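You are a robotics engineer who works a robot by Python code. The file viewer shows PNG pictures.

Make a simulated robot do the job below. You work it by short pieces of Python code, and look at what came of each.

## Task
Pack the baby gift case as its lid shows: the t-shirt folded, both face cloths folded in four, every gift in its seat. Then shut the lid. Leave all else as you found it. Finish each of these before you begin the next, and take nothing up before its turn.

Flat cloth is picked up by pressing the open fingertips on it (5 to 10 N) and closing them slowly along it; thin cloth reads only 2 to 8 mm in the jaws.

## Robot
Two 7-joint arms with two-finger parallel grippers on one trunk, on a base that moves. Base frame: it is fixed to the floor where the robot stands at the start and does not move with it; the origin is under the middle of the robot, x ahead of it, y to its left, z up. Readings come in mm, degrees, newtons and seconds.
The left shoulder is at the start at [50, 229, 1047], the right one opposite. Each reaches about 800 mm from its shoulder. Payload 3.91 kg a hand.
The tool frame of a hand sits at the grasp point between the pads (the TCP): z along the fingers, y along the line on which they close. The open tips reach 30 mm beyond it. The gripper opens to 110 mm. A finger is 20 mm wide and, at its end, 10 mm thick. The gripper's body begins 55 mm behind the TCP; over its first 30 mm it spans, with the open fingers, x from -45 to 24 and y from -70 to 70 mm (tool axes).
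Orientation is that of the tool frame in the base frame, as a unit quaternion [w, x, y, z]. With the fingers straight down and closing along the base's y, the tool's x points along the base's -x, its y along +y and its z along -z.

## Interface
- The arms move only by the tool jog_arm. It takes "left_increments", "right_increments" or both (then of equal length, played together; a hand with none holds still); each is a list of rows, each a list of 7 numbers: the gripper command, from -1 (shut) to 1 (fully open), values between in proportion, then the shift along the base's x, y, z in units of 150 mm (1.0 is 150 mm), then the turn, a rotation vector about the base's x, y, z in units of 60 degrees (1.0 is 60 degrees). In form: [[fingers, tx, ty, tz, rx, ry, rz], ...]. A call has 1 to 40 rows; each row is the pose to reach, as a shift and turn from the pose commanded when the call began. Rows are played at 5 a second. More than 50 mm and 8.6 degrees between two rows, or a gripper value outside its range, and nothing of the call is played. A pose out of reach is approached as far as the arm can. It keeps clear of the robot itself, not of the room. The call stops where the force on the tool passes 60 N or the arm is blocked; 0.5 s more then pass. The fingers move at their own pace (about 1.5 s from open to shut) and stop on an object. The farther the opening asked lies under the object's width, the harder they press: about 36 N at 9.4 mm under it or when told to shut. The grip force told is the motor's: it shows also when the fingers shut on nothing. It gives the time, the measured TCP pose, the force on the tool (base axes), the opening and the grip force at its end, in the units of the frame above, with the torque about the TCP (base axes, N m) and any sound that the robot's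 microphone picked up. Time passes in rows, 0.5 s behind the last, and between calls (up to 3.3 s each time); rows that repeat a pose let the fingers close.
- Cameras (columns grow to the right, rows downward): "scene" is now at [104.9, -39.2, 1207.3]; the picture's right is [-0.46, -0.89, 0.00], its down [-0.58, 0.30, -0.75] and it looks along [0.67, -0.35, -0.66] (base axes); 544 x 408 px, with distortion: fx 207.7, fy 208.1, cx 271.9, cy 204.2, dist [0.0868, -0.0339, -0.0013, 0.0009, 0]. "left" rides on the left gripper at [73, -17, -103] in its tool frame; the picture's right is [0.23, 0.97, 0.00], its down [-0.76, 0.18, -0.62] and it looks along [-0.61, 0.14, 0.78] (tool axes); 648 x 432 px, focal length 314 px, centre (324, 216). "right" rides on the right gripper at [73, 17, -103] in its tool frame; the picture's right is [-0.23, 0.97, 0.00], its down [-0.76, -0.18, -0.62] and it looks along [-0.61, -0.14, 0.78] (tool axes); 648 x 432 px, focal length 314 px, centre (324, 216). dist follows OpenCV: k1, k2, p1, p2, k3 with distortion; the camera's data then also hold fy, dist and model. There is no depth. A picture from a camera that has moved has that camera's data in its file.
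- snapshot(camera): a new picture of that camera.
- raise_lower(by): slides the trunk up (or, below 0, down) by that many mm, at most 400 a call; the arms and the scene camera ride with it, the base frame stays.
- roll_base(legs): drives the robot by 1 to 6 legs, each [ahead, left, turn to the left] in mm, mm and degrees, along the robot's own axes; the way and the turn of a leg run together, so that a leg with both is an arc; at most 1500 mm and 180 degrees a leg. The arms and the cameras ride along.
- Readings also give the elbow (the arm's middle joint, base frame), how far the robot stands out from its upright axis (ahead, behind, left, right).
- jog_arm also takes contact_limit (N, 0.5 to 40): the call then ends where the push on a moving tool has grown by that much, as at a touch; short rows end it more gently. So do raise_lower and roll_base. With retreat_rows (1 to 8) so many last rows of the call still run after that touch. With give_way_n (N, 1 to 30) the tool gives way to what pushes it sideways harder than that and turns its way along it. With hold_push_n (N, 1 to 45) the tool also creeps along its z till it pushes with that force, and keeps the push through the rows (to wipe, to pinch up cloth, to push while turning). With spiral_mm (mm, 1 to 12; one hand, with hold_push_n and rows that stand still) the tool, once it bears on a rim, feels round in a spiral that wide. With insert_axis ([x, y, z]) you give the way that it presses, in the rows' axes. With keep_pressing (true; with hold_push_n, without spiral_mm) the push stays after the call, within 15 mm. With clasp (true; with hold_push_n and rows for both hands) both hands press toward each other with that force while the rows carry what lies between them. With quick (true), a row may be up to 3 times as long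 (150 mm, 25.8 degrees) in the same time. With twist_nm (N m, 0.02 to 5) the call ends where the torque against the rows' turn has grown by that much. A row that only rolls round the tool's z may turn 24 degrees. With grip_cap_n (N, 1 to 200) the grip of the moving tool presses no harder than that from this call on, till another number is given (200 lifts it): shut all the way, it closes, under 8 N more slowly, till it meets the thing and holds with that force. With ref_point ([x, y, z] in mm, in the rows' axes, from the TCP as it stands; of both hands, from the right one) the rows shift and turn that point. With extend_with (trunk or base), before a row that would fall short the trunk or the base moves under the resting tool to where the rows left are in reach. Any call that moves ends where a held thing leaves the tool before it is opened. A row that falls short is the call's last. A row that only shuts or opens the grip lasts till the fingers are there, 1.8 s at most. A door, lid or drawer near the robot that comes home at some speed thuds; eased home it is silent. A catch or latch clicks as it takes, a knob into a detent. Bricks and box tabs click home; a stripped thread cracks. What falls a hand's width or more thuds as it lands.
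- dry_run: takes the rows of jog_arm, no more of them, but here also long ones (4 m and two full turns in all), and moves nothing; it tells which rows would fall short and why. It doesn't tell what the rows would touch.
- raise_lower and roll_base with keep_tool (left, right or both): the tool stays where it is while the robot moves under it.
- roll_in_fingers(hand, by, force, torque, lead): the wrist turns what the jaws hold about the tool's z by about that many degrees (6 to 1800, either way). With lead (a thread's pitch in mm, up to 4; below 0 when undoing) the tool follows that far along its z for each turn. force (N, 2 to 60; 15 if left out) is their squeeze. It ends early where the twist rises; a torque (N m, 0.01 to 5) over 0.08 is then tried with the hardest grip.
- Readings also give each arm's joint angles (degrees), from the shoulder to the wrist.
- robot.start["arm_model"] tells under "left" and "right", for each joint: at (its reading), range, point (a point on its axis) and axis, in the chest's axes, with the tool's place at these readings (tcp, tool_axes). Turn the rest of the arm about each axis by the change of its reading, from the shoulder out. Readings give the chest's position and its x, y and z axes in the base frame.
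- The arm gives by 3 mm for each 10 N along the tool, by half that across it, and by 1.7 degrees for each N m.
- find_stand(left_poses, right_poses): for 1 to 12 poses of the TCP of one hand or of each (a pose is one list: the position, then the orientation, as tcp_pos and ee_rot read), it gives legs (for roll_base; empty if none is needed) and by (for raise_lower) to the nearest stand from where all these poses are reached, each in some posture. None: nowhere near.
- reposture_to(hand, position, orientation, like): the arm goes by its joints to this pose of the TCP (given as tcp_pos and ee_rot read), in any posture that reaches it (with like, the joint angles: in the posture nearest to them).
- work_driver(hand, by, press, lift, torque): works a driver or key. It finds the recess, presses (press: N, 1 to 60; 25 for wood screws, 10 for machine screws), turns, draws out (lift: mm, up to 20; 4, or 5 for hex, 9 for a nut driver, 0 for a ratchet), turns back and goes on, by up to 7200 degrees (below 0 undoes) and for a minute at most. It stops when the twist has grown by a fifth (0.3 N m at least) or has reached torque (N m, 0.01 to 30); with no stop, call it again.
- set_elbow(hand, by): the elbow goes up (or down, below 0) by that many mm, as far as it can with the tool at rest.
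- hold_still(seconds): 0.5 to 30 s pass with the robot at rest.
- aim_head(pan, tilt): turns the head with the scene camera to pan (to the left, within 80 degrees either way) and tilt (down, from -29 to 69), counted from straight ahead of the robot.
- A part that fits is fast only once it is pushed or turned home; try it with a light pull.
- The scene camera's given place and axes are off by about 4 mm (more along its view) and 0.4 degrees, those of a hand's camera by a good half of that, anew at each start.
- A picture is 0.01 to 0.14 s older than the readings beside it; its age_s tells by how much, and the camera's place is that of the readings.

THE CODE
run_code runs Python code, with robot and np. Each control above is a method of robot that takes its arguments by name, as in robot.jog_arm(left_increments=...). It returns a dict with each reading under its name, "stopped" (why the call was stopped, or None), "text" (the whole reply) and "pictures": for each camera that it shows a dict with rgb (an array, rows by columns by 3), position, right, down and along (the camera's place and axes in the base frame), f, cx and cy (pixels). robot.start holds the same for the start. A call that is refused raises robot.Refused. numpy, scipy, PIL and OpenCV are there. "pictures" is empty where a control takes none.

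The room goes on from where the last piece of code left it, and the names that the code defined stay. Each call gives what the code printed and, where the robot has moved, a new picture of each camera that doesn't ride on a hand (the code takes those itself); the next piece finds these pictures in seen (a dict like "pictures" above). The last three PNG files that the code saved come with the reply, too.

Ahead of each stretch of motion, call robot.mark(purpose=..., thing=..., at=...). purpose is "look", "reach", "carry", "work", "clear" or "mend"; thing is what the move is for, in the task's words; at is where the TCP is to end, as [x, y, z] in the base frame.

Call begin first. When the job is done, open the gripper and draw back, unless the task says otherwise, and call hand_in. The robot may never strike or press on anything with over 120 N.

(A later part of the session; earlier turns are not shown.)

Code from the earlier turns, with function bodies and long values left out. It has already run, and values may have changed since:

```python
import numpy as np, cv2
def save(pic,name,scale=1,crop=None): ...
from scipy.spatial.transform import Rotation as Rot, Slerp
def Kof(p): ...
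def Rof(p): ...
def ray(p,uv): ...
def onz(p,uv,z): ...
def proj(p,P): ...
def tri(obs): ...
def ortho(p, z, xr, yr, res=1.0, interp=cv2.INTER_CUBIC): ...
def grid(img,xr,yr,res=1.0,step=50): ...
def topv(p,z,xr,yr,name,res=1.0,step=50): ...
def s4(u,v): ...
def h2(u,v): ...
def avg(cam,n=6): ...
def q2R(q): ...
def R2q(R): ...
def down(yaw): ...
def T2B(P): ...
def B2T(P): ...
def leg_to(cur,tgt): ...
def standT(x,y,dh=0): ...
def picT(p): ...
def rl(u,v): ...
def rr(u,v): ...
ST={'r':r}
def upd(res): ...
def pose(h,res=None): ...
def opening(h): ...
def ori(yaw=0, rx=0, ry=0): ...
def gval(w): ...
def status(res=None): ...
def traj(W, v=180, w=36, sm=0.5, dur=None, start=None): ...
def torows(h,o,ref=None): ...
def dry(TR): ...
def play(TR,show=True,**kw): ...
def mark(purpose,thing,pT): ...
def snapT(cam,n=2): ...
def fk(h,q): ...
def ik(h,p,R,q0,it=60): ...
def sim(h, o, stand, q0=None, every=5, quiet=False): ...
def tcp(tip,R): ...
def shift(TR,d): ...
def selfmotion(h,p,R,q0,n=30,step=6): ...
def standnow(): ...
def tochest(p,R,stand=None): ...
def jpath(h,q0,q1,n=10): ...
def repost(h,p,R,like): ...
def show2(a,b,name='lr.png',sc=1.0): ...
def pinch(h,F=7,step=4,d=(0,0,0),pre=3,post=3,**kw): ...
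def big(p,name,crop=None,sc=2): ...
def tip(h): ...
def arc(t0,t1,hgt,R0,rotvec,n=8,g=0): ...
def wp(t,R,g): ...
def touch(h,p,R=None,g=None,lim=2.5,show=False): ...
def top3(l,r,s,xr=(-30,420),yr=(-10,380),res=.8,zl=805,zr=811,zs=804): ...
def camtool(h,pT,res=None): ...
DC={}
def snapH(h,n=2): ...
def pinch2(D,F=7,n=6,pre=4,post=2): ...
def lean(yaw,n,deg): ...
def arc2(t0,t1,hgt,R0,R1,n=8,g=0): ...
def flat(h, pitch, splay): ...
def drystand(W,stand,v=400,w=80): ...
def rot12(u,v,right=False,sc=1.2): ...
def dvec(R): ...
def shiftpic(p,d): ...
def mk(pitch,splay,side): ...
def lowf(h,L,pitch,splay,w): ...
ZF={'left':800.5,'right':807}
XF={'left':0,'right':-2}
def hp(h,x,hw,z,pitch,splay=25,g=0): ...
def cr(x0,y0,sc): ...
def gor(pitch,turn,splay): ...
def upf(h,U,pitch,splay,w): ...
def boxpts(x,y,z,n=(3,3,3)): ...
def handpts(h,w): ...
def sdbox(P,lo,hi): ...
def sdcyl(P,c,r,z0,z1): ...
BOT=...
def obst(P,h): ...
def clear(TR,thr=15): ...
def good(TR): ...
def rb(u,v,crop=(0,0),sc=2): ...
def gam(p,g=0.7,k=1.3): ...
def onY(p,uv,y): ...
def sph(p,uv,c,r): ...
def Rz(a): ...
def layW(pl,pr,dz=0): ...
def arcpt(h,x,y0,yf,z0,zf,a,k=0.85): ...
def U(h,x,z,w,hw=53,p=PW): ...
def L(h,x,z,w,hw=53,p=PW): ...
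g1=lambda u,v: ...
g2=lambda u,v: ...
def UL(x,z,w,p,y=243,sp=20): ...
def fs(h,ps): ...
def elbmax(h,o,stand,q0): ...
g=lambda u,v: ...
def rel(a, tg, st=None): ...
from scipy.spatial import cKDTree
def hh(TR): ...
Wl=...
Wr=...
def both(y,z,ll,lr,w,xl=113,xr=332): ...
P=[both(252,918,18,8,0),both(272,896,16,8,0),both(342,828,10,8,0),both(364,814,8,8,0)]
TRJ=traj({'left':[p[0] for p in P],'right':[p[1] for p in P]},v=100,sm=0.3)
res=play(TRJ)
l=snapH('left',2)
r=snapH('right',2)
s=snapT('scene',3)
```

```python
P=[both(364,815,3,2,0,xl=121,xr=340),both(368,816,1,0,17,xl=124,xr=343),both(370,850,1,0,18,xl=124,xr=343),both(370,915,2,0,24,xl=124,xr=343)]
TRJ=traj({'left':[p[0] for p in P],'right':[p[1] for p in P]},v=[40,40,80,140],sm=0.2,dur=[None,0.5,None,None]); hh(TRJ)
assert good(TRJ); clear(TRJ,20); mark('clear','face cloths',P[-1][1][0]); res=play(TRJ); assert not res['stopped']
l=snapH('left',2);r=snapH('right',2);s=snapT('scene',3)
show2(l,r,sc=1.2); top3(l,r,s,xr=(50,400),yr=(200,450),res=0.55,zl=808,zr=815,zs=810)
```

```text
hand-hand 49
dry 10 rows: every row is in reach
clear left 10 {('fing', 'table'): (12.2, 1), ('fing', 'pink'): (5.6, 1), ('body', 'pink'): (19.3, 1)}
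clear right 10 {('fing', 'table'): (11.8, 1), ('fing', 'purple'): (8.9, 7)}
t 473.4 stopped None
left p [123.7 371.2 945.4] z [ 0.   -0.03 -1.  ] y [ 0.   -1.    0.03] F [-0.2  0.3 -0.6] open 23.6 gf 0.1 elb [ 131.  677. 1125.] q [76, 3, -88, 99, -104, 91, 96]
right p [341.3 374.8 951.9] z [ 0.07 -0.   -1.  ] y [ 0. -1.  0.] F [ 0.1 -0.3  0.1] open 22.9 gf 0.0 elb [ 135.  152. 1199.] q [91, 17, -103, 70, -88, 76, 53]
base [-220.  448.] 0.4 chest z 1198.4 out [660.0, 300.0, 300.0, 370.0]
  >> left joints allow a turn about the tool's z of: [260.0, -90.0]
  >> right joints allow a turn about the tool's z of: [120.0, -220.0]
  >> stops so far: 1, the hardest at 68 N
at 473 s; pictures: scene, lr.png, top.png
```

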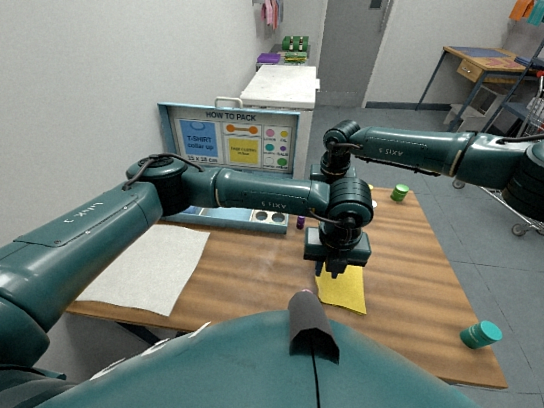

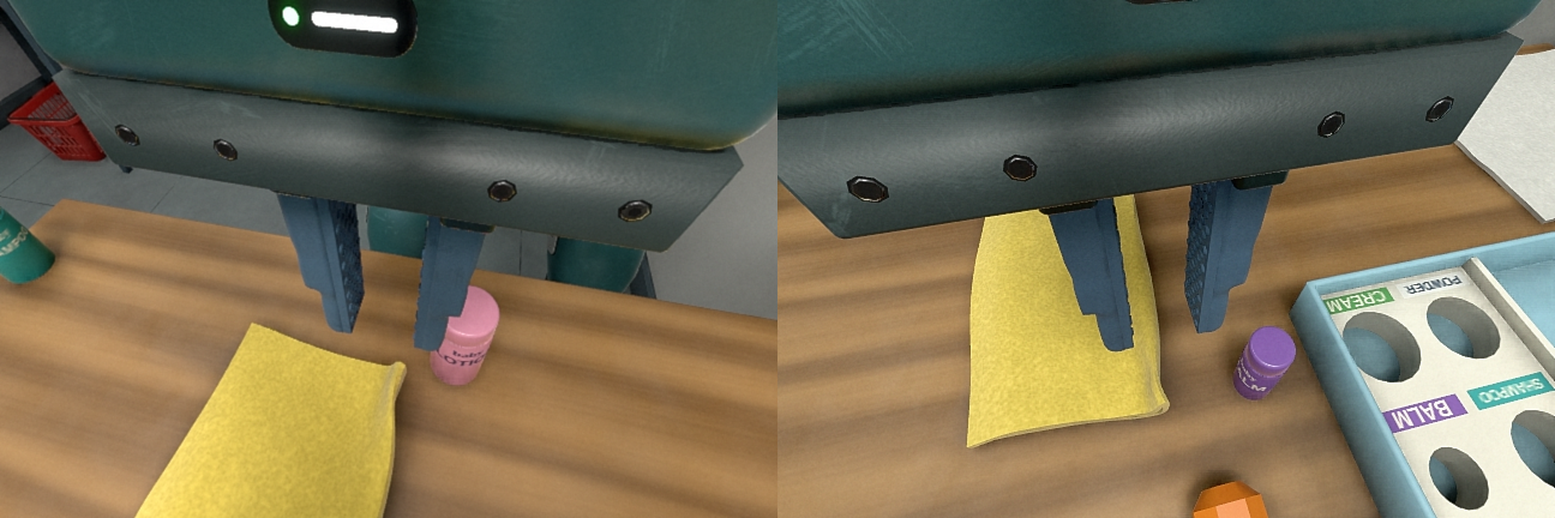

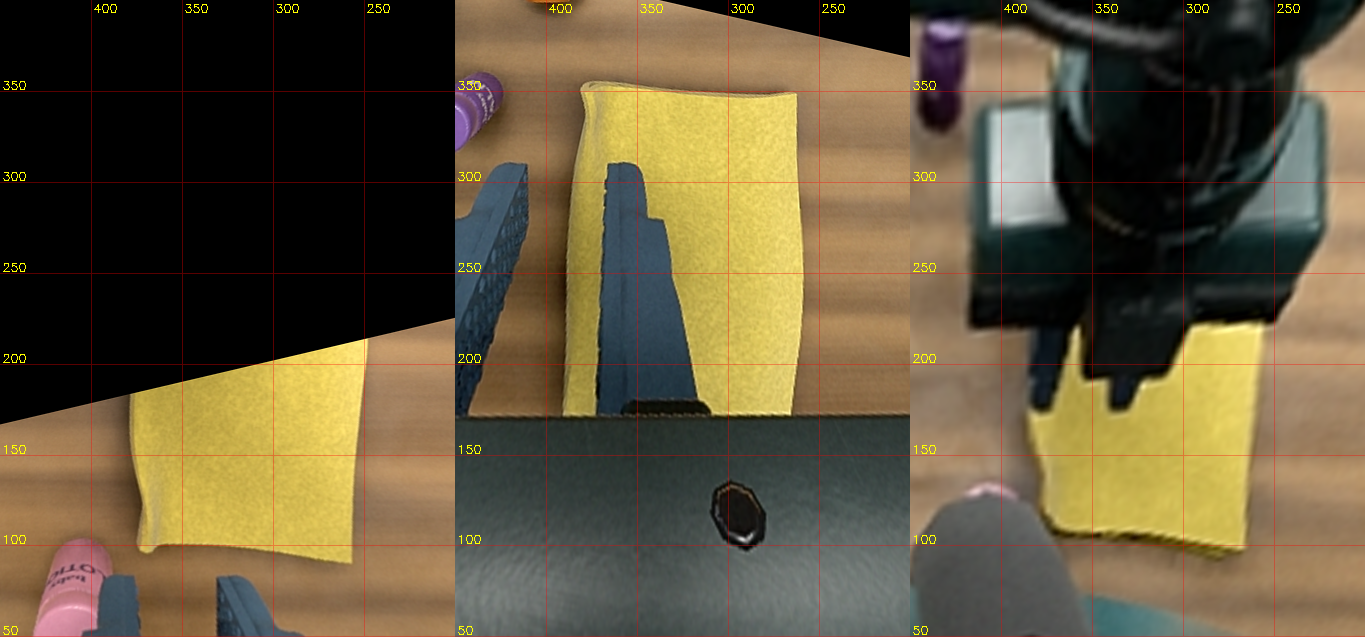

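```python
Rd=ori(90,20,0)
W={'left':[wp([150,540,935],ori(135,5,0),70),wp([157,735,880],Rd,110),wp([157,742,822],Rd,110)]}
TRJ=traj(W,v=[200,200,110],w=44,sm=0.35); hh(TRJ)
good(TRJ); clear(TRJ,25); q=sim('left',TRJ['left'],standnow(),every=3)
o=traj({'left':[wp([157,742,807],Rd,110),wp([157,600,806],ori(90,10,0),110),wp([157,472,805],ori(90,0,0),110)]},start={'left':W['left'][-1]})['left']
sim('left',o,standnow(),q0=q,every=3)
```

```text
hand-hand 26
dry 15 rows: every row is in reach
clear left 15 {('fing', 'table'): (18.1, 15)}
left 0 [125. 381. 947.] q [77, 5, -89, 100, -103, 91, 92] err 0.1 0.0 elb [ 131.  686. 1127.] wr [ 125.  385. 1137.]
left 3 [140. 471. 957.] q [80, 19, -89, 110, -99, 93, 63] err 0.0 0.0 elb [ 123.  763. 1147.] wr [ 141.  463. 1147.]
left 6 [151. 570. 955.] q [83, 34, -93, 116, -99, 94, 29] err 0.0 0.0 elb [  93.  839. 1163.] wr [ 154.  545. 1143.]
left 9 [155. 674. 924.] q [83, 47, -100, 118, -105, 94, -5] err 0.0 0.0 elb [  50.  895. 1168.] wr [ 159.  622. 1106.]
left 12 [157. 729. 875.] q [80, 52, -106, 116, -115, 89, -22] err 0.0 0.0 elb [  27.  914. 1156.] wr [ 157.  664. 1053.]
left 14 [157. 732. 850.] q [77, 52, -108, 113, -117, 87, -22] err 0.1 0.0 elb [  28.  912. 1146.] wr [ 157.  667. 1029.]
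left 0 [157. 729. 846.] q [77, 51, -108, 113, -118, 86, -22] err 0.0 0.0 elb [  30.  909. 1144.] wr [ 157.  665. 1024.]
left 3 [157. 659. 835.] q [74, 42, -105, 111, -116, 85, -16] err 0.0 0.0 elb [  59.  874. 1126.] wr [ 157.  611. 1019.]
left 6 [157. 560. 835.] q [71, 30, -101, 106, -113, 83, -9] err 0.0 0.0 elb [  91.  818. 1106.] wr [ 157.  536. 1024.]
left 9 [157. 479. 835.] q [69, 20, -98, 100, -112, 80, -6] err 0.0 0.0 elb [ 106.  767. 1090.] wr [ 157.  477. 1025.]
left 10 [157. 472. 835.] q [69, 19, -98, 99, -112, 79, -6] err 0.1 0.0 elb [ 107.  762. 1088.] wr [ 157.  472. 1025.]
at 473 s; pictures: scene
```

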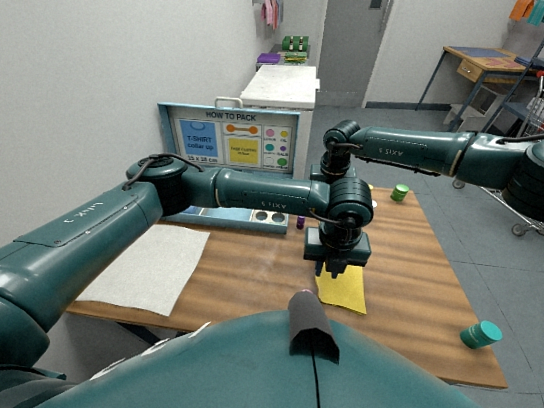

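```python
Rd=ori(90,30,0)
W={'left':[wp([150,540,935],ori(135,8,0),70),wp([157,730,875],Rd,110),wp([157,741,822],Rd,110)],'right':[wp([350,350,950],ori(-180,3,-6),30),wp([350,350,960],ori(-180,5,-7),40),wp([350,350,960],ori(-180,5,-7),40)]}
TRJ=traj(W,v=[200,200,110],w=44,sm=0.35); hh(TRJ)
assert good(TRJ); clear(TRJ,25); q=sim('left',TRJ['left'],standnow(),every=4)
mark('reach','face cloths',W['left'][-1][0]); res=play(TRJ); assert not res['stopped']
res=play(traj({'left':[wp([157,741,803],Rd,110)]},v=25,sm=0.1),contact_limit=3); print(tip('left'))
l=snapH('left',2);s=snapT('scene',3); big(l,'l.png',sc=1.5)
```

```text
hand-hand 31
dry 16 rows: every row is in reach
clear left 16 {('fing', 'table'): (16.5, 16)}
clear right 16 {}
left 0 [125. 380. 946.] q [77, 4, -89, 100, -103, 92, 93] err 0.1 0.0 elb [ 131.  684. 1127.] wr [ 125.  384. 1136.]
left 4 [143. 492. 960.] q [82, 21, -90, 111, -98, 95, 56] err 0.0 0.0 elb [ 121.  774. 1154.] wr [ 145.  474. 1149.]
left 8 [153. 611. 938.] q [84, 35, -99, 115, -100, 98, 17] err 0.0 0.0 elb [  91.  843. 1170.] wr [ 160.  555. 1119.]
left 12 [157. 716. 890.] q [84, 44, -111, 115, -113, 98, -15] err 0.0 0.0 elb [  61.  883. 1167.] wr [ 157.  621. 1054.]
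left 15 [157. 726. 848.] q [79, 44, -113, 111, -118, 94, -16] err 0.1 0.0 elb [  58.  882. 1146.] wr [ 157.  631. 1013.]
t 476.9 stopped None
left p [156.6 726.3 847.1] z [-0.    0.5  -0.87] y [-1. -0.  0.] F [ 0.  -0.1  0. ] open 109.4 gf 0.1 elb [  58.  881. 1146.] q [78, 44, -113, 110, -119, 94, -16]
right p [346.6 347.7 989.1] z [ 0.13  0.08 -0.99] y [-0.   -1.   -0.08] F [-0.2 -0.3 -0.1] open 40.3 gf 0.0 elb [ 122.  111. 1215.] q [94, 25, -100, 76, -88, 74, 52]
base [-220.  449.] 0.4 chest z 1200.4 out [650.0, 300.0, 500.0, 410.0]
  >> left joints allow a turn about the tool's z of: [160.0, -200.0]
  >> right joints allow a turn about the tool's z of: [120.0, -220.0]
  >> stops so far: 1, the hardest at 68 N
t 478.5 stopped stopped in row 5 (left hand): the force on the tool changed by as much as was asked; the commanded pose now lies on the row's line, as far along as the tool got
left p [157.2 725.5 834.4] z [-0.    0.5  -0.87] y [-1. -0.  0.] F [-0.2  0.6  2.1] open 109.4 gf 0.0 elb [  62.  876. 1142.] q [78, 43, -115, 109, -119, 92, -15]
right p [346.2 347.7 989. ] z [ 0.13  0.09 -0.99] y [-0.   -1.   -0.09] F [-0.1 -0.1  0.2] open 40.3 gf 0.1 elb [ 122.  111. 1215.] q [93, 25, -100, 76, -88, 74, 52]
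base [-220.  448.] 0.4 chest z 1200.8 out [650.0, 300.0, 500.0, 410.0]
  >> left joints allow a turn about the tool's z of: [160.0, -210.0]
  >> stops so far: 1, the hardest at 68 N
  >> stopped in row 5 (left hand): the force on the tool changed by as much as was asked; the commanded pose now lies on the row's line, as far along as the tool got
[157.1634716  740.49900906 808.43727683]
at 479 s; pictures: scene, l.png
```

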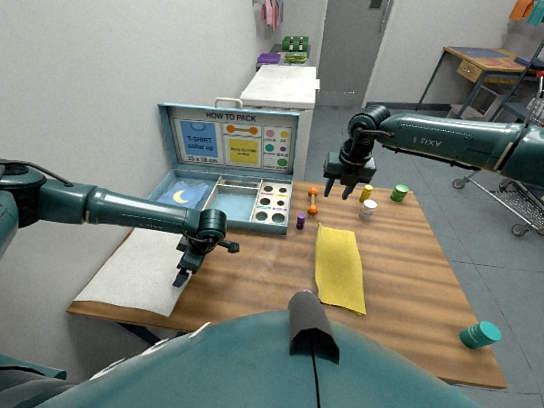

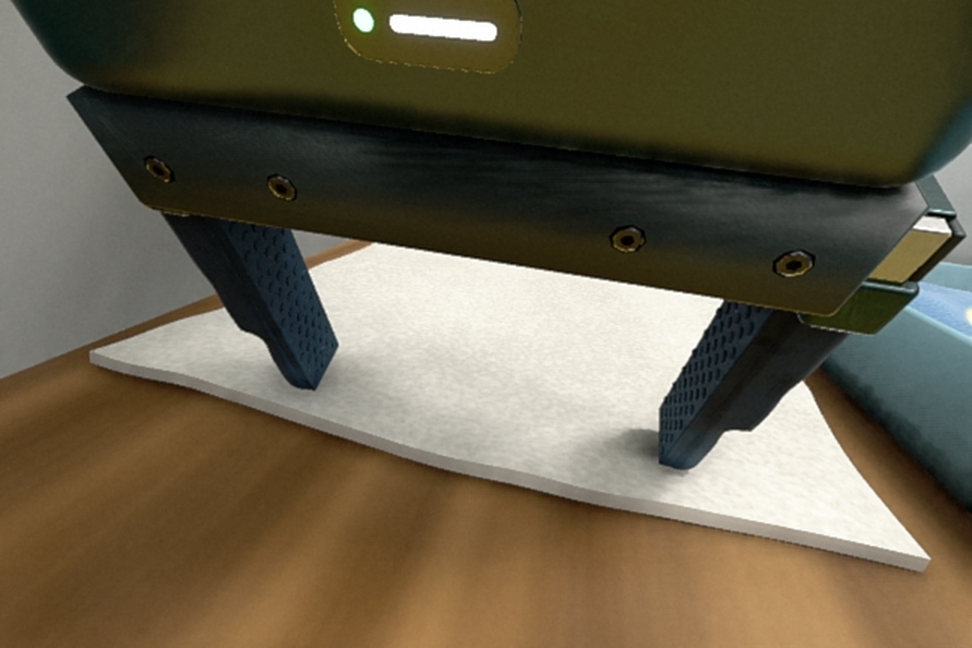

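```python
def dp(y,ln): return wp([157,y,802.3+10*np.sin(np.radians(ln))],ori(90,ln,0.7),110)
W={'left':[dp(738,30),dp(660,25),dp(570,14),dp(474,4),dp(474,4)]}
TRJ=traj(W,v=[40,130,140,130,50],w=30,sm=0.4); hh(TRJ)
assert good(TRJ); clear(TRJ,25); mark('work','face cloths',W['left'][-1][0]); res=play(TRJ)
l=snapH('left',2);s=snapT('scene',3); topv(s,807,(-30,330),(380,780),'top.png',res=0.5)
```

```text
hand-hand 72
dry 12 rows: every row is in reach
clear left 12 {('fing', 'table'): (0.9, 10), ('body', 'pink'): (23.2, 12)}
t 481.3 stopped None
left p [158.2 471.6 834.7] z [-0.01  0.08 -1.  ] y [-1.    0.    0.01] F [-0.2  2.   4.8] open 109.4 gf 0.0 elb [ 112.  747. 1093.] q [70, 16, -99, 97, -111, 82, -6]
right p [346.3 347.9 989.2] z [ 0.13  0.08 -0.99] y [-0.   -1.   -0.08] F [0.  0.  0.3] open 40.3 gf 0.1 elb [ 122.  111. 1215.] q [94, 25, -100, 76, -88, 74, 52]
base [-220.  449.] 0.4 chest z 1200.8 out [650.0, 300.0, 350.0, 410.0]
  >> left joints allow a turn about the tool's z of: [170.0, -210.0]
  >> stops so far: 1, the hardest at 68 N
at 481 s; pictures: scene, top.png
```

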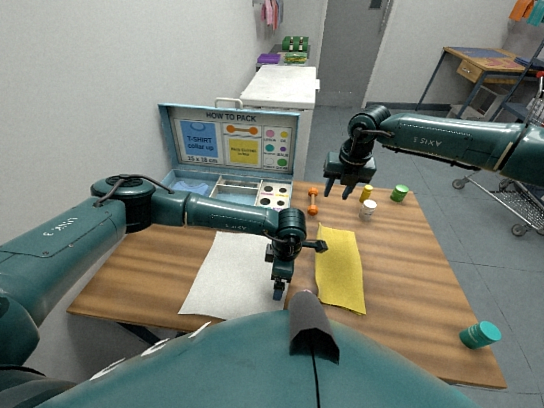

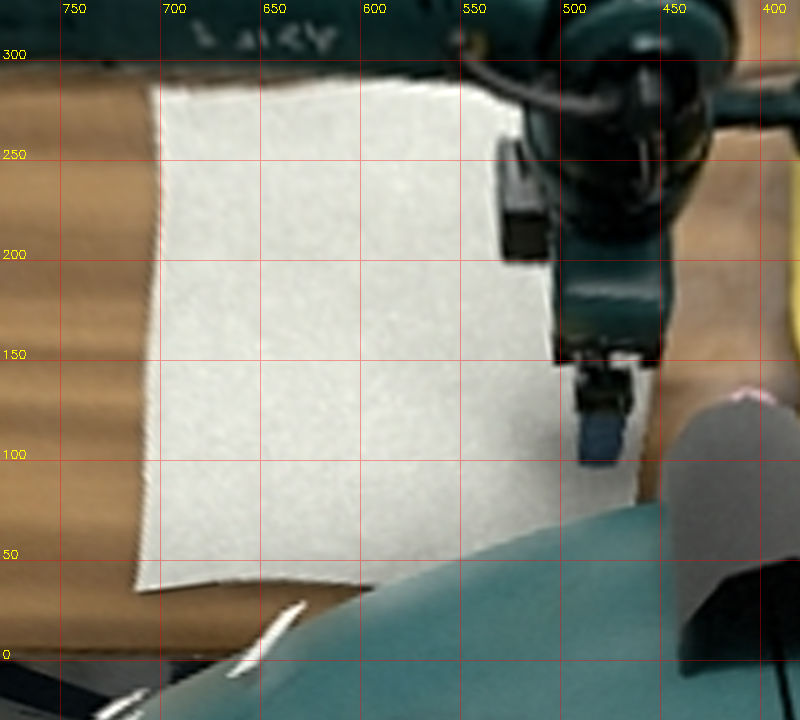

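```python
preL=wp([60,584,935],ori(180,-4,-2),42); preR=wp([270,572,935],ori(-180,10,-7),42)
W={'left':[wp([152,480,870],ori(92,3,0),105),wp([90,560,935],ori(140,-2,-2),60),preL],'right':[wp([350,365,960],ori(-180,5,-7),42),wp([320,470,960],ori(-180,8,-7),42),preR]}
TRJ=traj(W,v=[120,180,180],w=44,sm=0.35); hh(TRJ)
assert good(TRJ); clear(TRJ,25); q=sim('left',TRJ['left'],standnow(),every=4)
mark('reach','face cloths',[265,585,840]); res=play(TRJ); assert not res['stopped']
l=snapH('left',2);r=snapH('right',2)
top3(l,r,None,xr=(-30,330),yr=(420,760),res=0.5,zl=805,zr=812,zs=807)
```

```text
hand-hand 37
dry 15 rows: every row is in reach
clear left 15 {('fing', 'table'): (5.3, 1)}
clear right 15 {}
left 0 [158. 472. 842.] q [70, 16, -99, 98, -111, 83, -5] err 0.1 0.0 elb [ 113.  748. 1096.] wr [ 159.  458. 1031.]
left 4 [138. 497. 914.] q [75, 24, -93, 112, -106, 89, 11] err 0.3 0.1 elb [ 109.  790. 1125.] wr [ 137.  491. 1104.]
left 8 [ 94. 554. 959.] q [75, 39, -86, 131, -104, 92, 47] err 0.0 0.0 elb [  72.  860. 1136.] wr [  88.  560. 1149.]
left 12 [ 66. 580. 965.] q [72, 46, -83, 139, -105, 92, 81] err 0.1 0.0 elb [  44.  891. 1131.] wr [  60.  592. 1155.]
left 14 [ 59. 586. 965.] q [71, 48, -82, 141, -105, 92, 91] err 0.1 0.0 elb [  36.  898. 1130.] wr [  52.  599. 1154.]
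t 484.8 stopped None
left p [ 58.9 585.8 962.6] z [ 0.04 -0.07 -1.  ] y [ 0.   -1.    0.07] F [-0.1  0.3 -0.3] open 42.8 gf 0.1 elb [  36.  899. 1128.] q [70, 48, -82, 141, -106, 92, 91]
right p [266.9 567.6 964.3] z [ 0.12  0.18 -0.98] y [ 0.01 -0.98 -0.18] F [ 0.  -0.2  0.3] open 40.3 gf 0.1 elb [ 141.  255. 1194.] q [90, -2, -99, 71, -92, 70, 74]
base [-220.  448.] 0.4 chest z 1200.0 out [580.0, 300.0, 510.0, 300.0]
  >> left joints allow a turn about the tool's z of: [260.0, -80.0]
  >> right joints allow a turn about the tool's z of: [90.0, -240.0]
  >> stops so far: 1, the hardest at 68 N
at 485 s; pictures: scene, top.png
```

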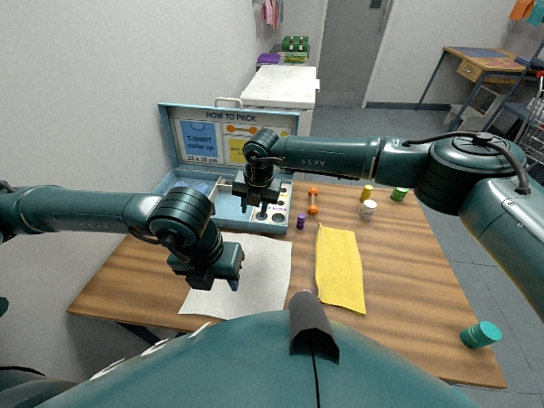

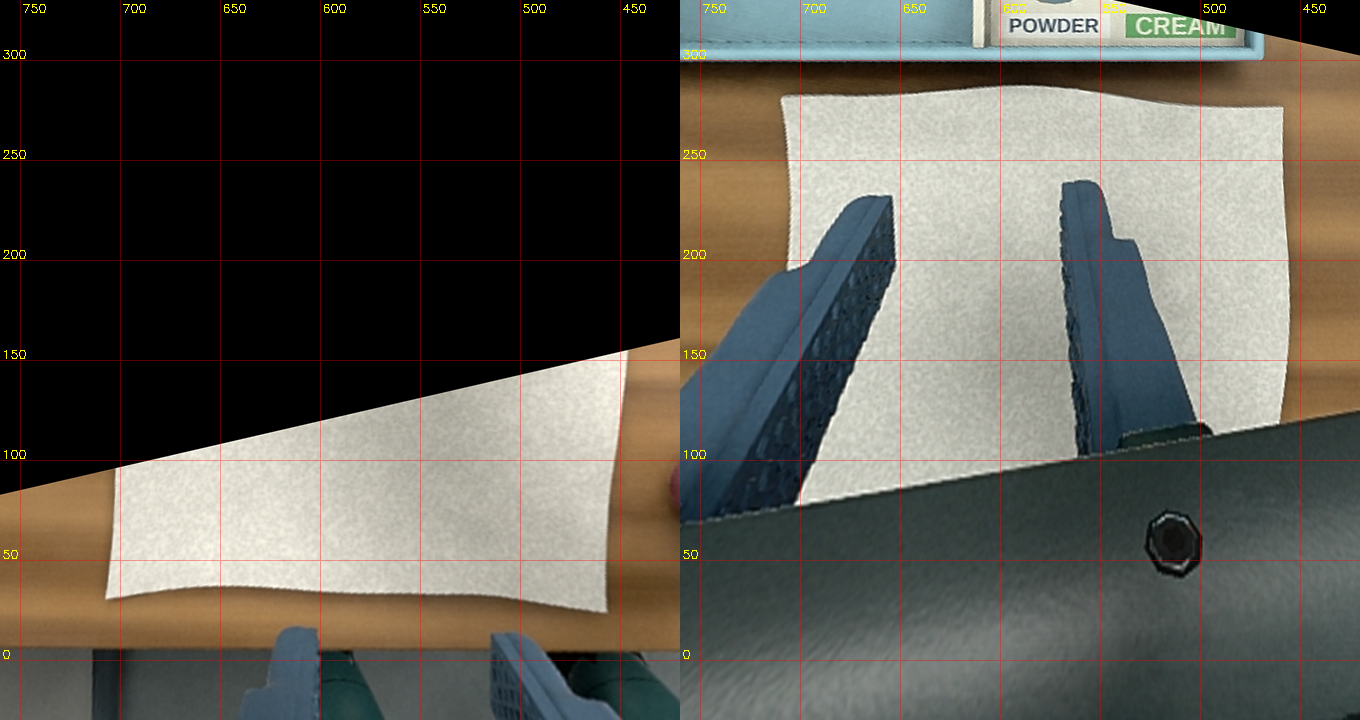

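```python
Wl=[([52,582,866],ori(180),40),([51,582.5,838],ori(180),40)]
Wr=[([267,583,872],ori(-180,0,-4),40),([266.5,584,845],ori(-180,0,-4),40)]
TRJ=traj({'left':Wl,'right':Wr},v=[150,70],sm=0.35); hh(TRJ)
assert good(TRJ); clear(TRJ); res=play(TRJ,show=False); assert not res['stopped']
mark('work','face cloths',Wr[-1][0])
pinch2({'left':(0,0,0),'right':(0,0,0)},F=9,n=5,pre=4,post=2)
l=snapH('left',2);r=snapH('right',2)
show2(l,r,sc=1.0); print(tip('left'),tip('right'))
def two(x,yc,z,pitch,w,hw=45,sl=6,sr=24,dy=5,yaw=0):
    a=Rz(yaw).apply([0,hw,0])
    return (wp(np.array([x,yc,z])+a,Rz(yaw)*gor(pitch,180,-sl),w), wp(np.array([x-1,yc+dy,z+6.5+2.5])-a,Rz(yaw)*flat('right',pitch,sr),w))
qL=np.array(ST['r']['left_joint angles']);qR=np.array(ST['r']['right_joint angles'])
for tg in [(-220,448,0),(-200,460,5),(-195,450,10),(-190,470,10),(-185,440,15),(-180,480,5)]:
  for cz in (1200,1130):
    stnd=tg+(cz,)
    P=[two(160,520,806,0,40),two(200,560,980,5,0),two(322,677,930,10,0),two(345,677,895,15,0),two(440,677,822,20,0),two(455,677,822,20,20)]
    out=[]
    for k,(h,q0) in enumerate((('left',qL),('right',qR))):
        o=traj({h:[p[k] for p in P]},start={h:(pose(h)[0]+[0,-40,60],pose(h)[1],0)})[h]
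        m,e,q=elbmax(h,o,stnd,q0); out.append((m,e))
    print(stnd,out)
```

```text
hand-hand 39
dry 7 rows: every row is in reach
clear left 7 {('fing', 'table'): (7.5, 7)}
clear right 7 {('fing', 'table'): (7.4, 7)}
t 490.2 stopped None
left p [ 50.5 581.2 833.8] z [ 0.   -0.01 -1.  ] y [-0.01 -1.    0.01] F [ 0.2 -1.5  9.3] open 4.0 gf 36.9 elb [  28.  879. 1070.] q [58, 44, -97, 129, -127, 83, 88]
right p [266.5 583.4 840.2] z [ 0.07  0.   -1.  ] y [-0. -1. -0.] F [-0.2 -1.5  9. ] open 4.0 gf 35.6 elb [ 109.  337. 1124.] q [76, -18, -107, 43, -94, 70, 65]
base [-220.  448.] 0.4 chest z 1199.8 out [580.0, 300.0, 490.0, 300.0]
  >> left joints allow a turn about the tool's z of: [290.0, -120.0]
  >> right joints allow a turn about the tool's z of: [100.0, -230.0]
  >> stops so far: 1, the hardest at 68 N
[ 50.6187358  580.97775028 803.80101961] [268.60634846 583.42308055 810.27502809]
(-220, 448, 0, 1200) [(902, np.float64(0.3)), (354, np.float64(80.9))]
(-220, 448, 0, 1130) [(901, np.float64(0.4)), (354, np.float64(63.6))]
(-200, 460, 5, 1200) [(905, np.float64(0.4)), (393, np.float64(12.1))]
(-200, 460, 5, 1130) [(905, np.float64(0.4)), (393, np.float64(0.6))]
(-195, 450, 10, 1200) [(890, np.float64(0.4)), (378, np.float64(0.3))]
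(-195, 450, 10, 1130) [(892, np.float64(0.4)), (336, np.float64(0.3))]
(-190, 470, 10, 1200) [(901, np.float64(0.4)), (355, np.float64(0.4))]
(-190, 470, 10, 1130) [(901, np.float64(0.4)), (328, np.float64(0.3))]
(-185, 440, 15, 1200) [(878, np.float64(0.4)), (341, np.float64(0.4))]
(-185, 440, 15, 1130) [(880, np.float64(0.4)), (316, np.float64(0.3))]
(-180, 480, 5, 1200) [(920, np.float64(0.4)), (364, np.float64(0.4))]
(-180, 480, 5, 1130) [(918, np.float64(0.4)), (334, np.float64(0.3))]
at 490 s; pictures: scene, lr.png
```

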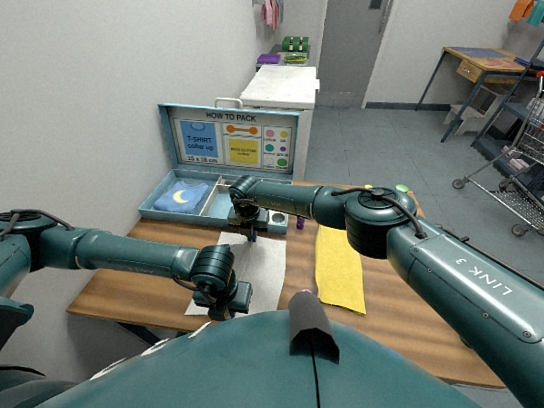

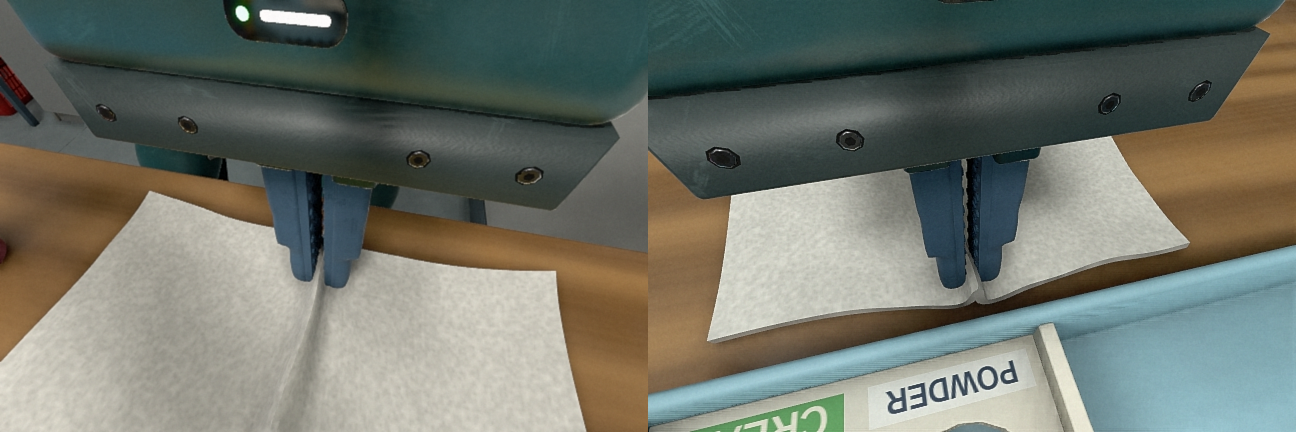

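```python
status()
```

```text
t 490.2 stopped None
left p [ 50.5 581.2 833.8] z [ 0.   -0.01 -1.  ] y [-0.01 -1.    0.01] F [ 0.2 -1.5  9.3] open 4.0 gf 36.9 elb [  28.  879. 1070.] q [58, 44, -97, 129, -127, 83, 88]
right p [266.5 583.4 840.2] z [ 0.07  0.   -1.  ] y [-0. -1. -0.] F [-0.2 -1.5  9. ] open 4.0 gf 35.6 elb [ 109.  337. 1124.] q [76, -18, -107, 43, -94, 70, 65]
base [-220.  448.] 0.4 chest z 1199.8 out [580.0, 300.0, 490.0, 300.0]
  >> left joints allow a turn about the tool's z of: [290.0, -120.0]
  >> right joints allow a turn about the tool's z of: [100.0, -230.0]
  >> stops so far: 1, the hardest at 68 N
at 490 s; pictures: none, as the robot has not moved
```

```python
XL,XR=51,269
def bw(y,z,w=0,ll=0,lr=0): return both(y,z,ll,lr,w,xl=XL,xr=XR)
Wl=[bw(579,860),bw(560,925),bw(510,932),bw(462,926)]
TR=traj({'left':[a[0] for a in Wl],'right':[a[1] for a in Wl]},v=[110,120,130,110],sm=0.6)
print(good(TR)); clear(TR); hh(TR)
q=sim('left',TR['left'],standnow(),every=4); q2=sim('right',TR['right'],standnow(),every=4)
y0=460
Wl2=[bw(y0,918),bw(y0+20,896),bw(y0+90,828),bw(y0+112,814)]
st={h:TR[h][-1] for h in TR}
TR2=traj({'left':[a[0] for a in Wl2],'right':[a[1] for a in Wl2]},v=[70,70,80,50],sm=0.5,start=st)
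sim('left',TR2['left'],standnow(),q0=q,every=4); sim('right',TR2['right'],standnow(),q0=q2,every=4)
print(BOT)
```

```text
dry 13 rows: every row is in reach
True
clear left 13 {('fing', 'table'): (4.6, 1)}
clear right 13 {('fing', 'table'): (4.0, 1)}
hand-hand 48
left 0 [ 51. 581. 838.] q [58, 44, -96, 129, -126, 83, 88] err 0.0 0.0 elb [  27.  879. 1072.] wr [  50.  582. 1028.]
left 4 [ 51. 573. 908.] q [65, 42, -90, 136, -115, 92, 93] err 0.0 0.0 elb [  46.  874. 1098.] wr [  51.  573. 1098.]
left 8 [ 51. 515. 959.] q [72, 29, -85, 133, -105, 98, 102] err 0.0 0.0 elb [  95.  810. 1113.] wr [  51.  515. 1149.]
left 12 [ 51. 462. 956.] q [72, 17, -86, 125, -105, 98, 106] err 0.0 0.0 elb [ 114.  753. 1107.] wr [  51.  462. 1146.]
right 0 [267. 583. 845.] q [77, -18, -107, 44, -93, 70, 65] err 0.0 0.0 elb [ 110.  336. 1127.] wr [ 253.  583. 1034.]
right 4 [267. 578. 914.] q [87, -14, -107, 54, -87, 74, 69] err 0.0 0.0 elb [ 125.  316. 1177.] wr [ 254.  578. 1104.]
right 8 [267. 520. 966.] q [95, -2, -106, 71, -83, 75, 72] err 0.0 0.0 elb [ 139.  251. 1223.] wr [ 254.  520. 1155.]
right 12 [267. 467. 962.] q [97, 8, -108, 80, -84, 73, 72] err 0.0 0.0 elb [ 139.  200. 1229.] wr [ 254.  467. 1152.]
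left 0 [ 51. 462. 953.] q [72, 17, -87, 125, -106, 98, 106] err 0.0 0.0 elb [ 114.  753. 1105.] wr [  51.  462. 1143.]
left 4 [ 51. 492. 915.] q [67, 24, -90, 127, -113, 95, 102] err 0.0 0.0 elb [  95.  788. 1086.] wr [  51.  492. 1105.]
left 8 [ 51. 537. 871.] q [63, 34, -95, 129, -120, 89, 96] err 0.0 0.0 elb [  63.  837. 1075.] wr [  51.  537. 1061.]
left 12 [ 51. 570. 845.] q [61, 41, -97, 129, -124, 84, 91] err 0.1 0.0 elb [  40.  868. 1076.] wr [  51.  570. 1035.]
left 13 [ 51. 572. 844.] q [60, 41, -97, 129, -124, 84, 91] err 0.0 0.0 elb [  39.  869. 1076.] wr [  51.  572. 1034.]
right 0 [267. 467. 959.] q [96, 8, -108, 80, -85, 73, 72] err 0.0 0.0 elb [ 140.  200. 1227.] wr [ 254.  467. 1149.]
right 4 [267. 497. 921.] q [92, 1, -110, 74, -87, 70, 72] err 0.3 0.0 elb [ 141.  233. 1202.] wr [ 253.  497. 1111.]
right 8 [267. 542. 877.] q [85, -8, -111, 60, -88, 69, 70] err 0.0 0.0 elb [ 133.  286. 1166.] wr [ 254.  542. 1066.]
right 12 [267. 575. 852.] q [79, -16, -109, 48, -91, 69, 67] err 0.2 0.0 elb [ 116.  325. 1138.] wr [ 253.  575. 1041.]
right 13 [267. 577. 850.] q [79, -16, -109, 47, -91, 69, 66] err 0.1 0.0 elb [ 115.  328. 1136.] wr [ 254.  577. 1040.]
{'pink': ((85, 408), 18, 72), 'teal': ((82, 49), 21, 66), 'purple': ((340, 424), 13, 62), 'white': ((420, 213), 21, 76), 'yellow': ((490, 195), 15, 72), 'green': ((530, 82), 23, 58), 'rat1': ((425, 392), 22, 42), 'rat2': ((515, 392), 22, 42)}
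at 490 s; pictures: scene
```

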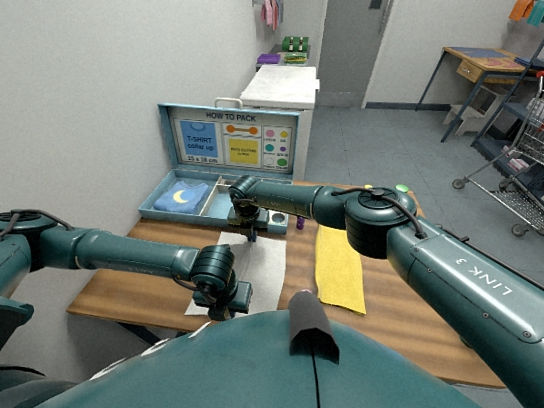

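```python
mark('work','white face cloth',[51,462,956])
res=play(TR)
l=snapH('left'); r=snapH('right'); show2(l,r)
```

```text
t 493.4 stopped None
left p [ 51.3 463.7 952.3] z [-0.01  0.01 -1.  ] y [ 0.01 -1.   -0.01] F [-0.1  0.4 -0.3] open 4.0 gf 35.4 elb [ 113.  754. 1099.] q [70, 17, -86, 125, -106, 100, 106]
right p [266.7 467.2 958.9] z [ 0.07 -0.   -1.  ] y [-0. -1.  0.] F [-0.3  0.2  0.2] open 4.0 gf 36.1 elb [ 141.  194. 1205.] q [92, 9, -102, 81, -90, 78, 72]
base [-220.  449.] 0.4 chest z 1199.7 out [580.0, 300.0, 360.0, 320.0]
  >> left joints allow a turn about the tool's z of: [280.0, -70.0]
  >> right joints allow a turn about the tool's z of: [100.0, -240.0]
  >> stops so far: 1, the hardest at 68 N
at 494 s; pictures: scene, lr.png
```

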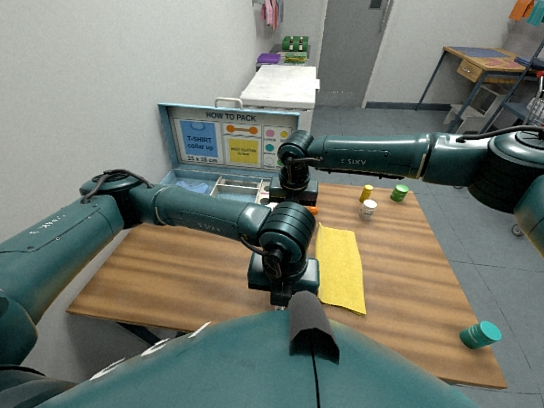

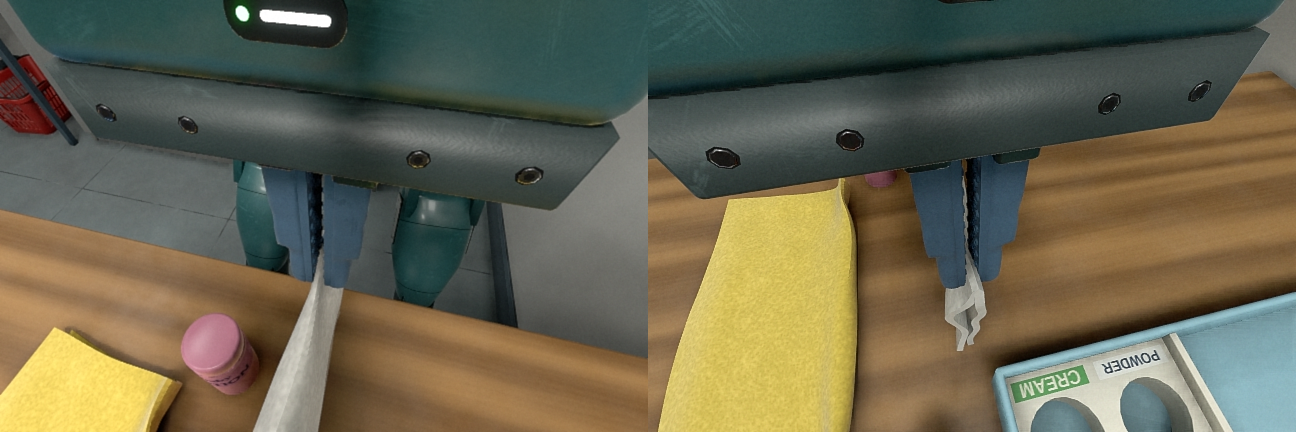

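```python
y0=461
Wl2=[bw(y0,912),bw(y0+20,894),bw(y0+90,828),bw(y0+112,814)]
TR2=traj({'left':[a[0] for a in Wl2],'right':[a[1] for a in Wl2]},v=[70,70,80,50],sm=0.5)
print(good(TR2)); clear(TR2)
mark('work','white face cloth',[51,573,844])
res=play(TR2)
l=snapH('left'); r=snapH('right'); show2(l,r)
```

```text
dry 14 rows: every row is in reach
True
clear left 14 {('fing', 'table'): (13.5, 14)}
clear right 14 {('fing', 'table'): (12.8, 14)}
t 497.2 stopped None
left p [ 50.7 572.7 844.5] z [ 0. -0. -1.] y [ 0. -1.  0.] F [0.2 0.1 0. ] open 4.0 gf 35.8 elb [  41.  871. 1079.] q [61, 42, -98, 130, -125, 84, 92]
right p [266.8 577.5 849.9] z [ 0.07  0.   -1.  ] y [-0. -1. -0.] F [-0.3 -0.1  0.8] open 4.0 gf 36.6 elb [ 115.  326. 1129.] q [77, -16, -106, 47, -95, 71, 66]
base [-220.  448.] 0.4 chest z 1199.5 out [580.0, 300.0, 480.0, 300.0]
  >> left joints allow a turn about the tool's z of: [290.0, -110.0]
  >> right joints allow a turn about the tool's z of: [100.0, -230.0]
  >> stops so far: 1, the hardest at 68 N
at 497 s; pictures: scene, lr.png
```

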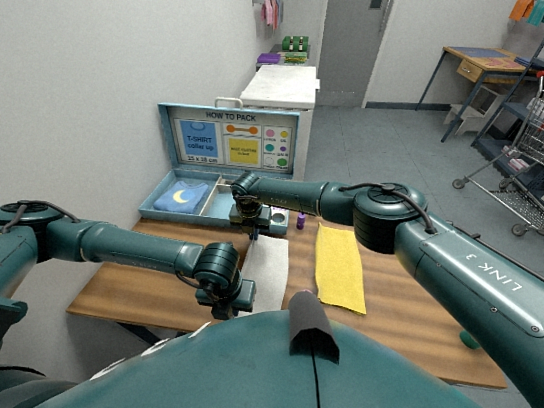

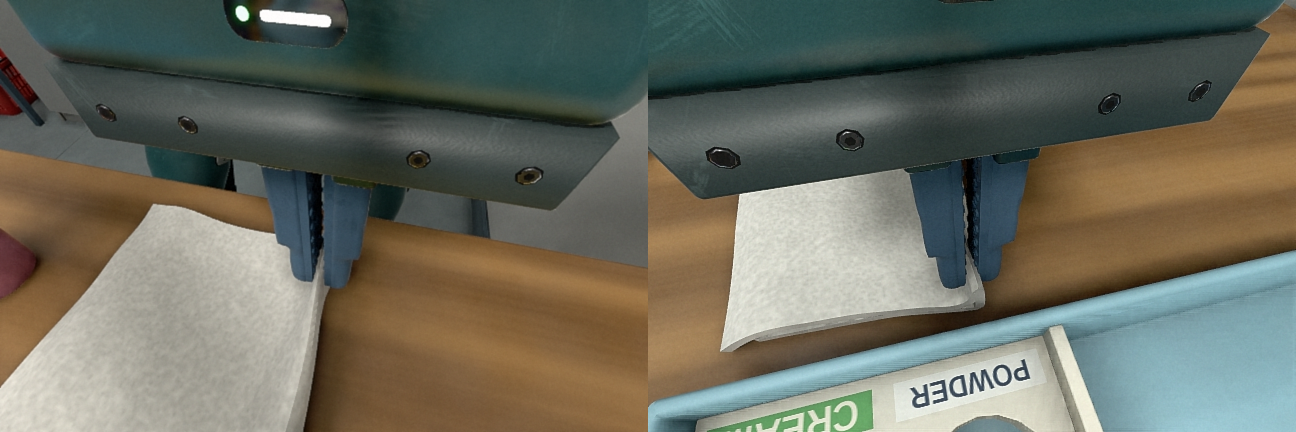

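```python
tg=(-195,450,10,1200)
pg=two(160,517,875,0,40)
pgr=[rel(a,tg) for a in pg]
print([ (a[0].round(), ) for a in pgr])
def mid(a,b,f,dz=0,w=None):
    R=Slerp([0,1],Rot.concatenate([a[1],b[1]]))(f); p=a[0]*(1-f)+b[0]*f+np.array([0,0,dz]); return (p,R,a[2]*(1-f)+b[2]*f if w is None else w)
b1=bw(575,814,18); b2=bw(591,816,18); b3=bw(590,860,22)
W={'left':[b1[0],b2[0],b3[0],mid(b3[0],pgr[0],.5,25),pgr[0]],'right':[b1[1],b2[1],b3[1],mid(b3[1],pgr[1],.5,25),pgr[1]]}
TR=traj(W,v=[60,50,120,150,150],sm=0.4,dur=[0.6,0,0,0,0])
print(good(TR)); clear(TR); hh(TR)
ql=sim('left',TR['left'],standnow(),every=4); qr=sim('right',TR['right'],standnow(),every=4)
seq=[two(160,517,875,0,40),two(160,517,806,0,40),two(160,517,900,0,0),two(170,530,985,5,0),two(250,610,990,8,0),two(322,677,975,10,0),two(322,677,930,10,0),two(345,677,895,15,0),two(440,677,822,20,0),two(455,677,822,20,20),two(440,677,900,15,30)]
print('--- at target stand')
sim('left',[s[0] for s in seq],tg,q0=ql,every=1); sim('right',[s[1] for s in seq],tg,q0=qr,every=1)
```

```text
[(array([149., 504., 904.]),), (array([132., 405., 911.]),)]
dry 20 rows: every row is in reach
True
clear left 20 {('fing', 'table'): (13.6, 3)}
clear right 20 {('fing', 'table'): (12.3, 1), ('fing', 'pink'): (2.2, 20)}
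hand-hand 1
left 0 [ 51. 573. 844.] q [61, 41, -98, 130, -125, 84, 91] err 0.0 0.0 elb [  41.  871. 1079.] wr [  50.  573. 1034.]
left 4 [ 51. 584. 846.] q [62, 44, -98, 131, -124, 83, 90] err 0.1 0.0 elb [  34.  880. 1084.] wr [  51.  584. 1036.]
left 8 [ 64. 579. 898.] q [66, 44, -91, 133, -114, 88, 100] err 0.0 0.0 elb [  44.  880. 1103.] wr [  66.  581. 1088.]
left 12 [ 98. 549. 919.] q [67, 38, -84, 126, -108, 91, 125] err 0.3 0.1 elb [  64.  855. 1099.] wr [ 103.  557. 1109.]
left 16 [132. 519. 911.] q [64, 32, -81, 117, -110, 90, 148] err 0.1 0.1 elb [  74.  828. 1083.] wr [ 137.  535. 1100.]
left 19 [149. 504. 904.] q [62, 29, -79, 112, -112, 90, 159] err 0.0 0.0 elb [  77.  814. 1071.] wr [ 153.  523. 1093.]
right 0 [267. 578. 850.] q [77, -16, -106, 47, -95, 71, 67] err 0.0 0.0 elb [ 116.  326. 1129.] wr [ 253.  577. 1039.]
right 4 [267. 589. 853.] q [76, -18, -104, 43, -96, 72, 65] err 0.0 0.0 elb [ 109.  339. 1126.] wr [ 254.  589. 1042.]
right 8 [249. 570. 905.] q [88, -9, -108, 66, -90, 69, 66] err 0.0 0.0 elb [ 134.  289. 1180.] wr [ 229.  561. 1094.]
right 12 [202. 504. 926.] q [94, 10, -111, 98, -98, 58, 53] err 0.0 0.0 elb [ 140.  187. 1215.] wr [ 175.  467. 1110.]
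right 16 [155. 438. 917.] q [95, 27, -116, 117, -106, 47, 29] err 0.0 0.0 elb [ 117.   99. 1216.] wr [ 134.  373. 1094.]
right 19 [132. 405. 911.] q [96, 35, -120, 123, -107, 41, 13] err 0.1 0.0 elb [  96.   59. 1216.] wr [ 119.  329. 1084.]
--- at target stand
left 0 [160. 565. 905.] q [62, 29, -79, 112, -112, 90, 159] err 0.0 0.0 elb [  37.  859. 1072.] wr [ 160.  585. 1094.]
left 1 [160. 565. 836.] q [57, 28, -85, 106, -118, 82, 157] err 0.1 0.0 elb [  26.  853. 1048.] wr [ 160.  585. 1025.]
left 2 [160. 565. 930.] q [64, 29, -77, 113, -109, 93, 161] err 0.2 0.0 elb [  42.  859. 1082.] wr [ 160.  585. 1119.]
left 3 [ 167.  578. 1015.] q [72, 31, -70, 118, -102, 99, 163] err 0.1 0.0 elb [  51.  869. 1121.] wr [ 151.  598. 1203.]
left 4 [ 246.  658. 1020.] q [76, 38, -71, 104, -101, 93, 143] err 0.0 0.0 elb [  29.  902. 1144.] wr [ 220.  678. 1207.]
left 5 [ 317.  725. 1004.] q [76, 38, -70, 86, -103, 88, 125] err 0.0 0.0 elb [  31.  900. 1144.] wr [ 284.  745. 1190.]
left 6 [317. 725. 959.] q [72, 38, -72, 85, -106, 83, 124] err 0.0 0.0 elb [  26.  899. 1125.] wr [ 284.  745. 1145.]
left 7 [337. 725. 924.] q [68, 36, -73, 82, -111, 75, 123] err 0.0 0.0 elb [  26.  892. 1109.] wr [ 288.  745. 1106.]
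left 8 [430. 725. 850.] q [67, 17, -73, 44, -111, 59, 104] err 0.0 0.0 elb [  76.  806. 1086.] wr [ 365.  745. 1028.]
left 9 [445. 725. 850.] q [68, 12, -72, 34, -110, 59, 99] err 0.1 0.0 elb [  89.  782. 1091.] wr [ 380.  745. 1028.]
left 10 [432. 725. 929.] q [75, 17, -72, 45, -108, 73, 105] err 0.0 0.0 elb [  90.  807. 1125.] wr [ 383.  745. 1111.]
right 0 [159. 465. 911.] q [96, 35, -120, 123, -107, 41, 13] err 0.1 0.0 elb [ 182.  118. 1216.] wr [ 159.  387. 1085.]
right 1 [159. 465. 842.] q [87, 32, -124, 116, -117, 36, 15] err 0.1 0.0 elb [ 187.  133. 1173.] wr [ 159.  387. 1016.]
right 2 [159. 465. 936.] q [101, 35, -120, 124, -102, 41, 12] err 0.0 0.0 elb [ 179.  116. 1238.] wr [ 159.  387. 1110.]
right 3 [ 167.  478. 1021.] q [111, 35, -114, 127, -92, 48, 11] err 0.2 0.1 elb [ 167.  115. 1289.] wr [ 151.  400. 1194.]
right 4 [ 245.  558. 1026.] q [107, 20, -110, 103, -86, 49, 0] err 0.0 0.0 elb [ 191.  193. 1281.] wr [ 221.  480. 1198.]
right 5 [ 316.  625. 1011.] q [100, 7, -108, 77, -80, 51, -14] err 0.0 0.0 elb [ 199.  268. 1248.] wr [ 286.  547. 1182.]
right 6 [316. 625. 966.] q [96, 6, -111, 76, -84, 47, -13] err 0.0 0.0 elb [ 201.  273. 1225.] wr [ 286.  547. 1137.]
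right 7 [337. 625. 930.] q [93, 4, -115, 72, -90, 41, -12] err 0.0 0.0 elb [ 201.  283. 1208.] wr [ 292.  547. 1098.]
right 8 [430. 625. 857.] q [76, -8, -109, 31, -81, 39, -46] err 0.2 0.0 elb [ 173.  344. 1121.] wr [ 370.  547. 1020.]
right 9 [445. 625. 857.] q [73, -14, -103, 15, -77, 42, -59] err 0.3 0.0 elb [ 154.  377. 1111.] wr [ 385.  547. 1020.]
right 10 [432. 625. 935.] q [85, -5, -105, 36, -76, 50, -45] err 0.3 0.0 elb [ 186.  332. 1166.] wr [ 387.  547. 1103.]
at 497 s; pictures: scene
```

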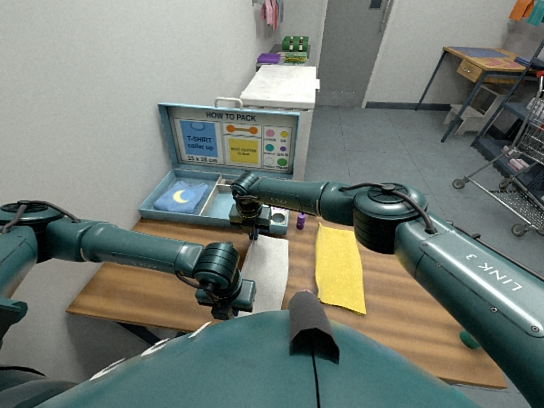

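```python
def hh2(a,b):
    P=[x[1].apply(np.vstack(list(handpts(h,x[2]).values())))+x[0] for h,x in (('left',a),('right',b))]
    return round(cKDTree(P[0]).query(P[1])[0].min(),1)
def cl1(h,a,thr=25):
    o={}
    for part,pp in handpts(h,a[2]).items():
        for k,d in obst(a[1].apply(pp)+a[0],h).items():
            if d.min()<thr: o[(part,k)]=round(float(d.min()),1)
    return o
for yc in (517,525):
    a,b=two(160,yc,806,0,40); print(hh2(a,b),cl1('left',a),cl1('right',b))
pg=two(160,517,880,0,40)
for f in (.25,.5,.75):
    print(f,hh2(mid(b3[0],pg[0],f,25),mid(b3[1],pg[1],f,25)))
print(XF,ZF,DC)
l=snapH('left'); r=snapH('right'); s=snapT('scene')
top3(l,r,s,xr=(0,330),yr=(380,640),res=.6)
```

```text
6.1 {('fing', 'table'): 4.5} {('fing', 'table'): 3.9, ('body', 'pink'): -4.7}
6.1 {('fing', 'table'): 4.5} {('fing', 'table'): 3.9, ('body', 'pink'): -4.7}
0.25 3.0
0.5 1.0
0.75 2.6
{'left': 0, 'right': -2} {'left': 800.5, 'right': 807} {'left': array([ 2.20666123, -0.66187148, -3.14219229]), 'right': array([-1.01722011, -3.08801921,  3.06733506])}
at 497 s; pictures: top.png
```

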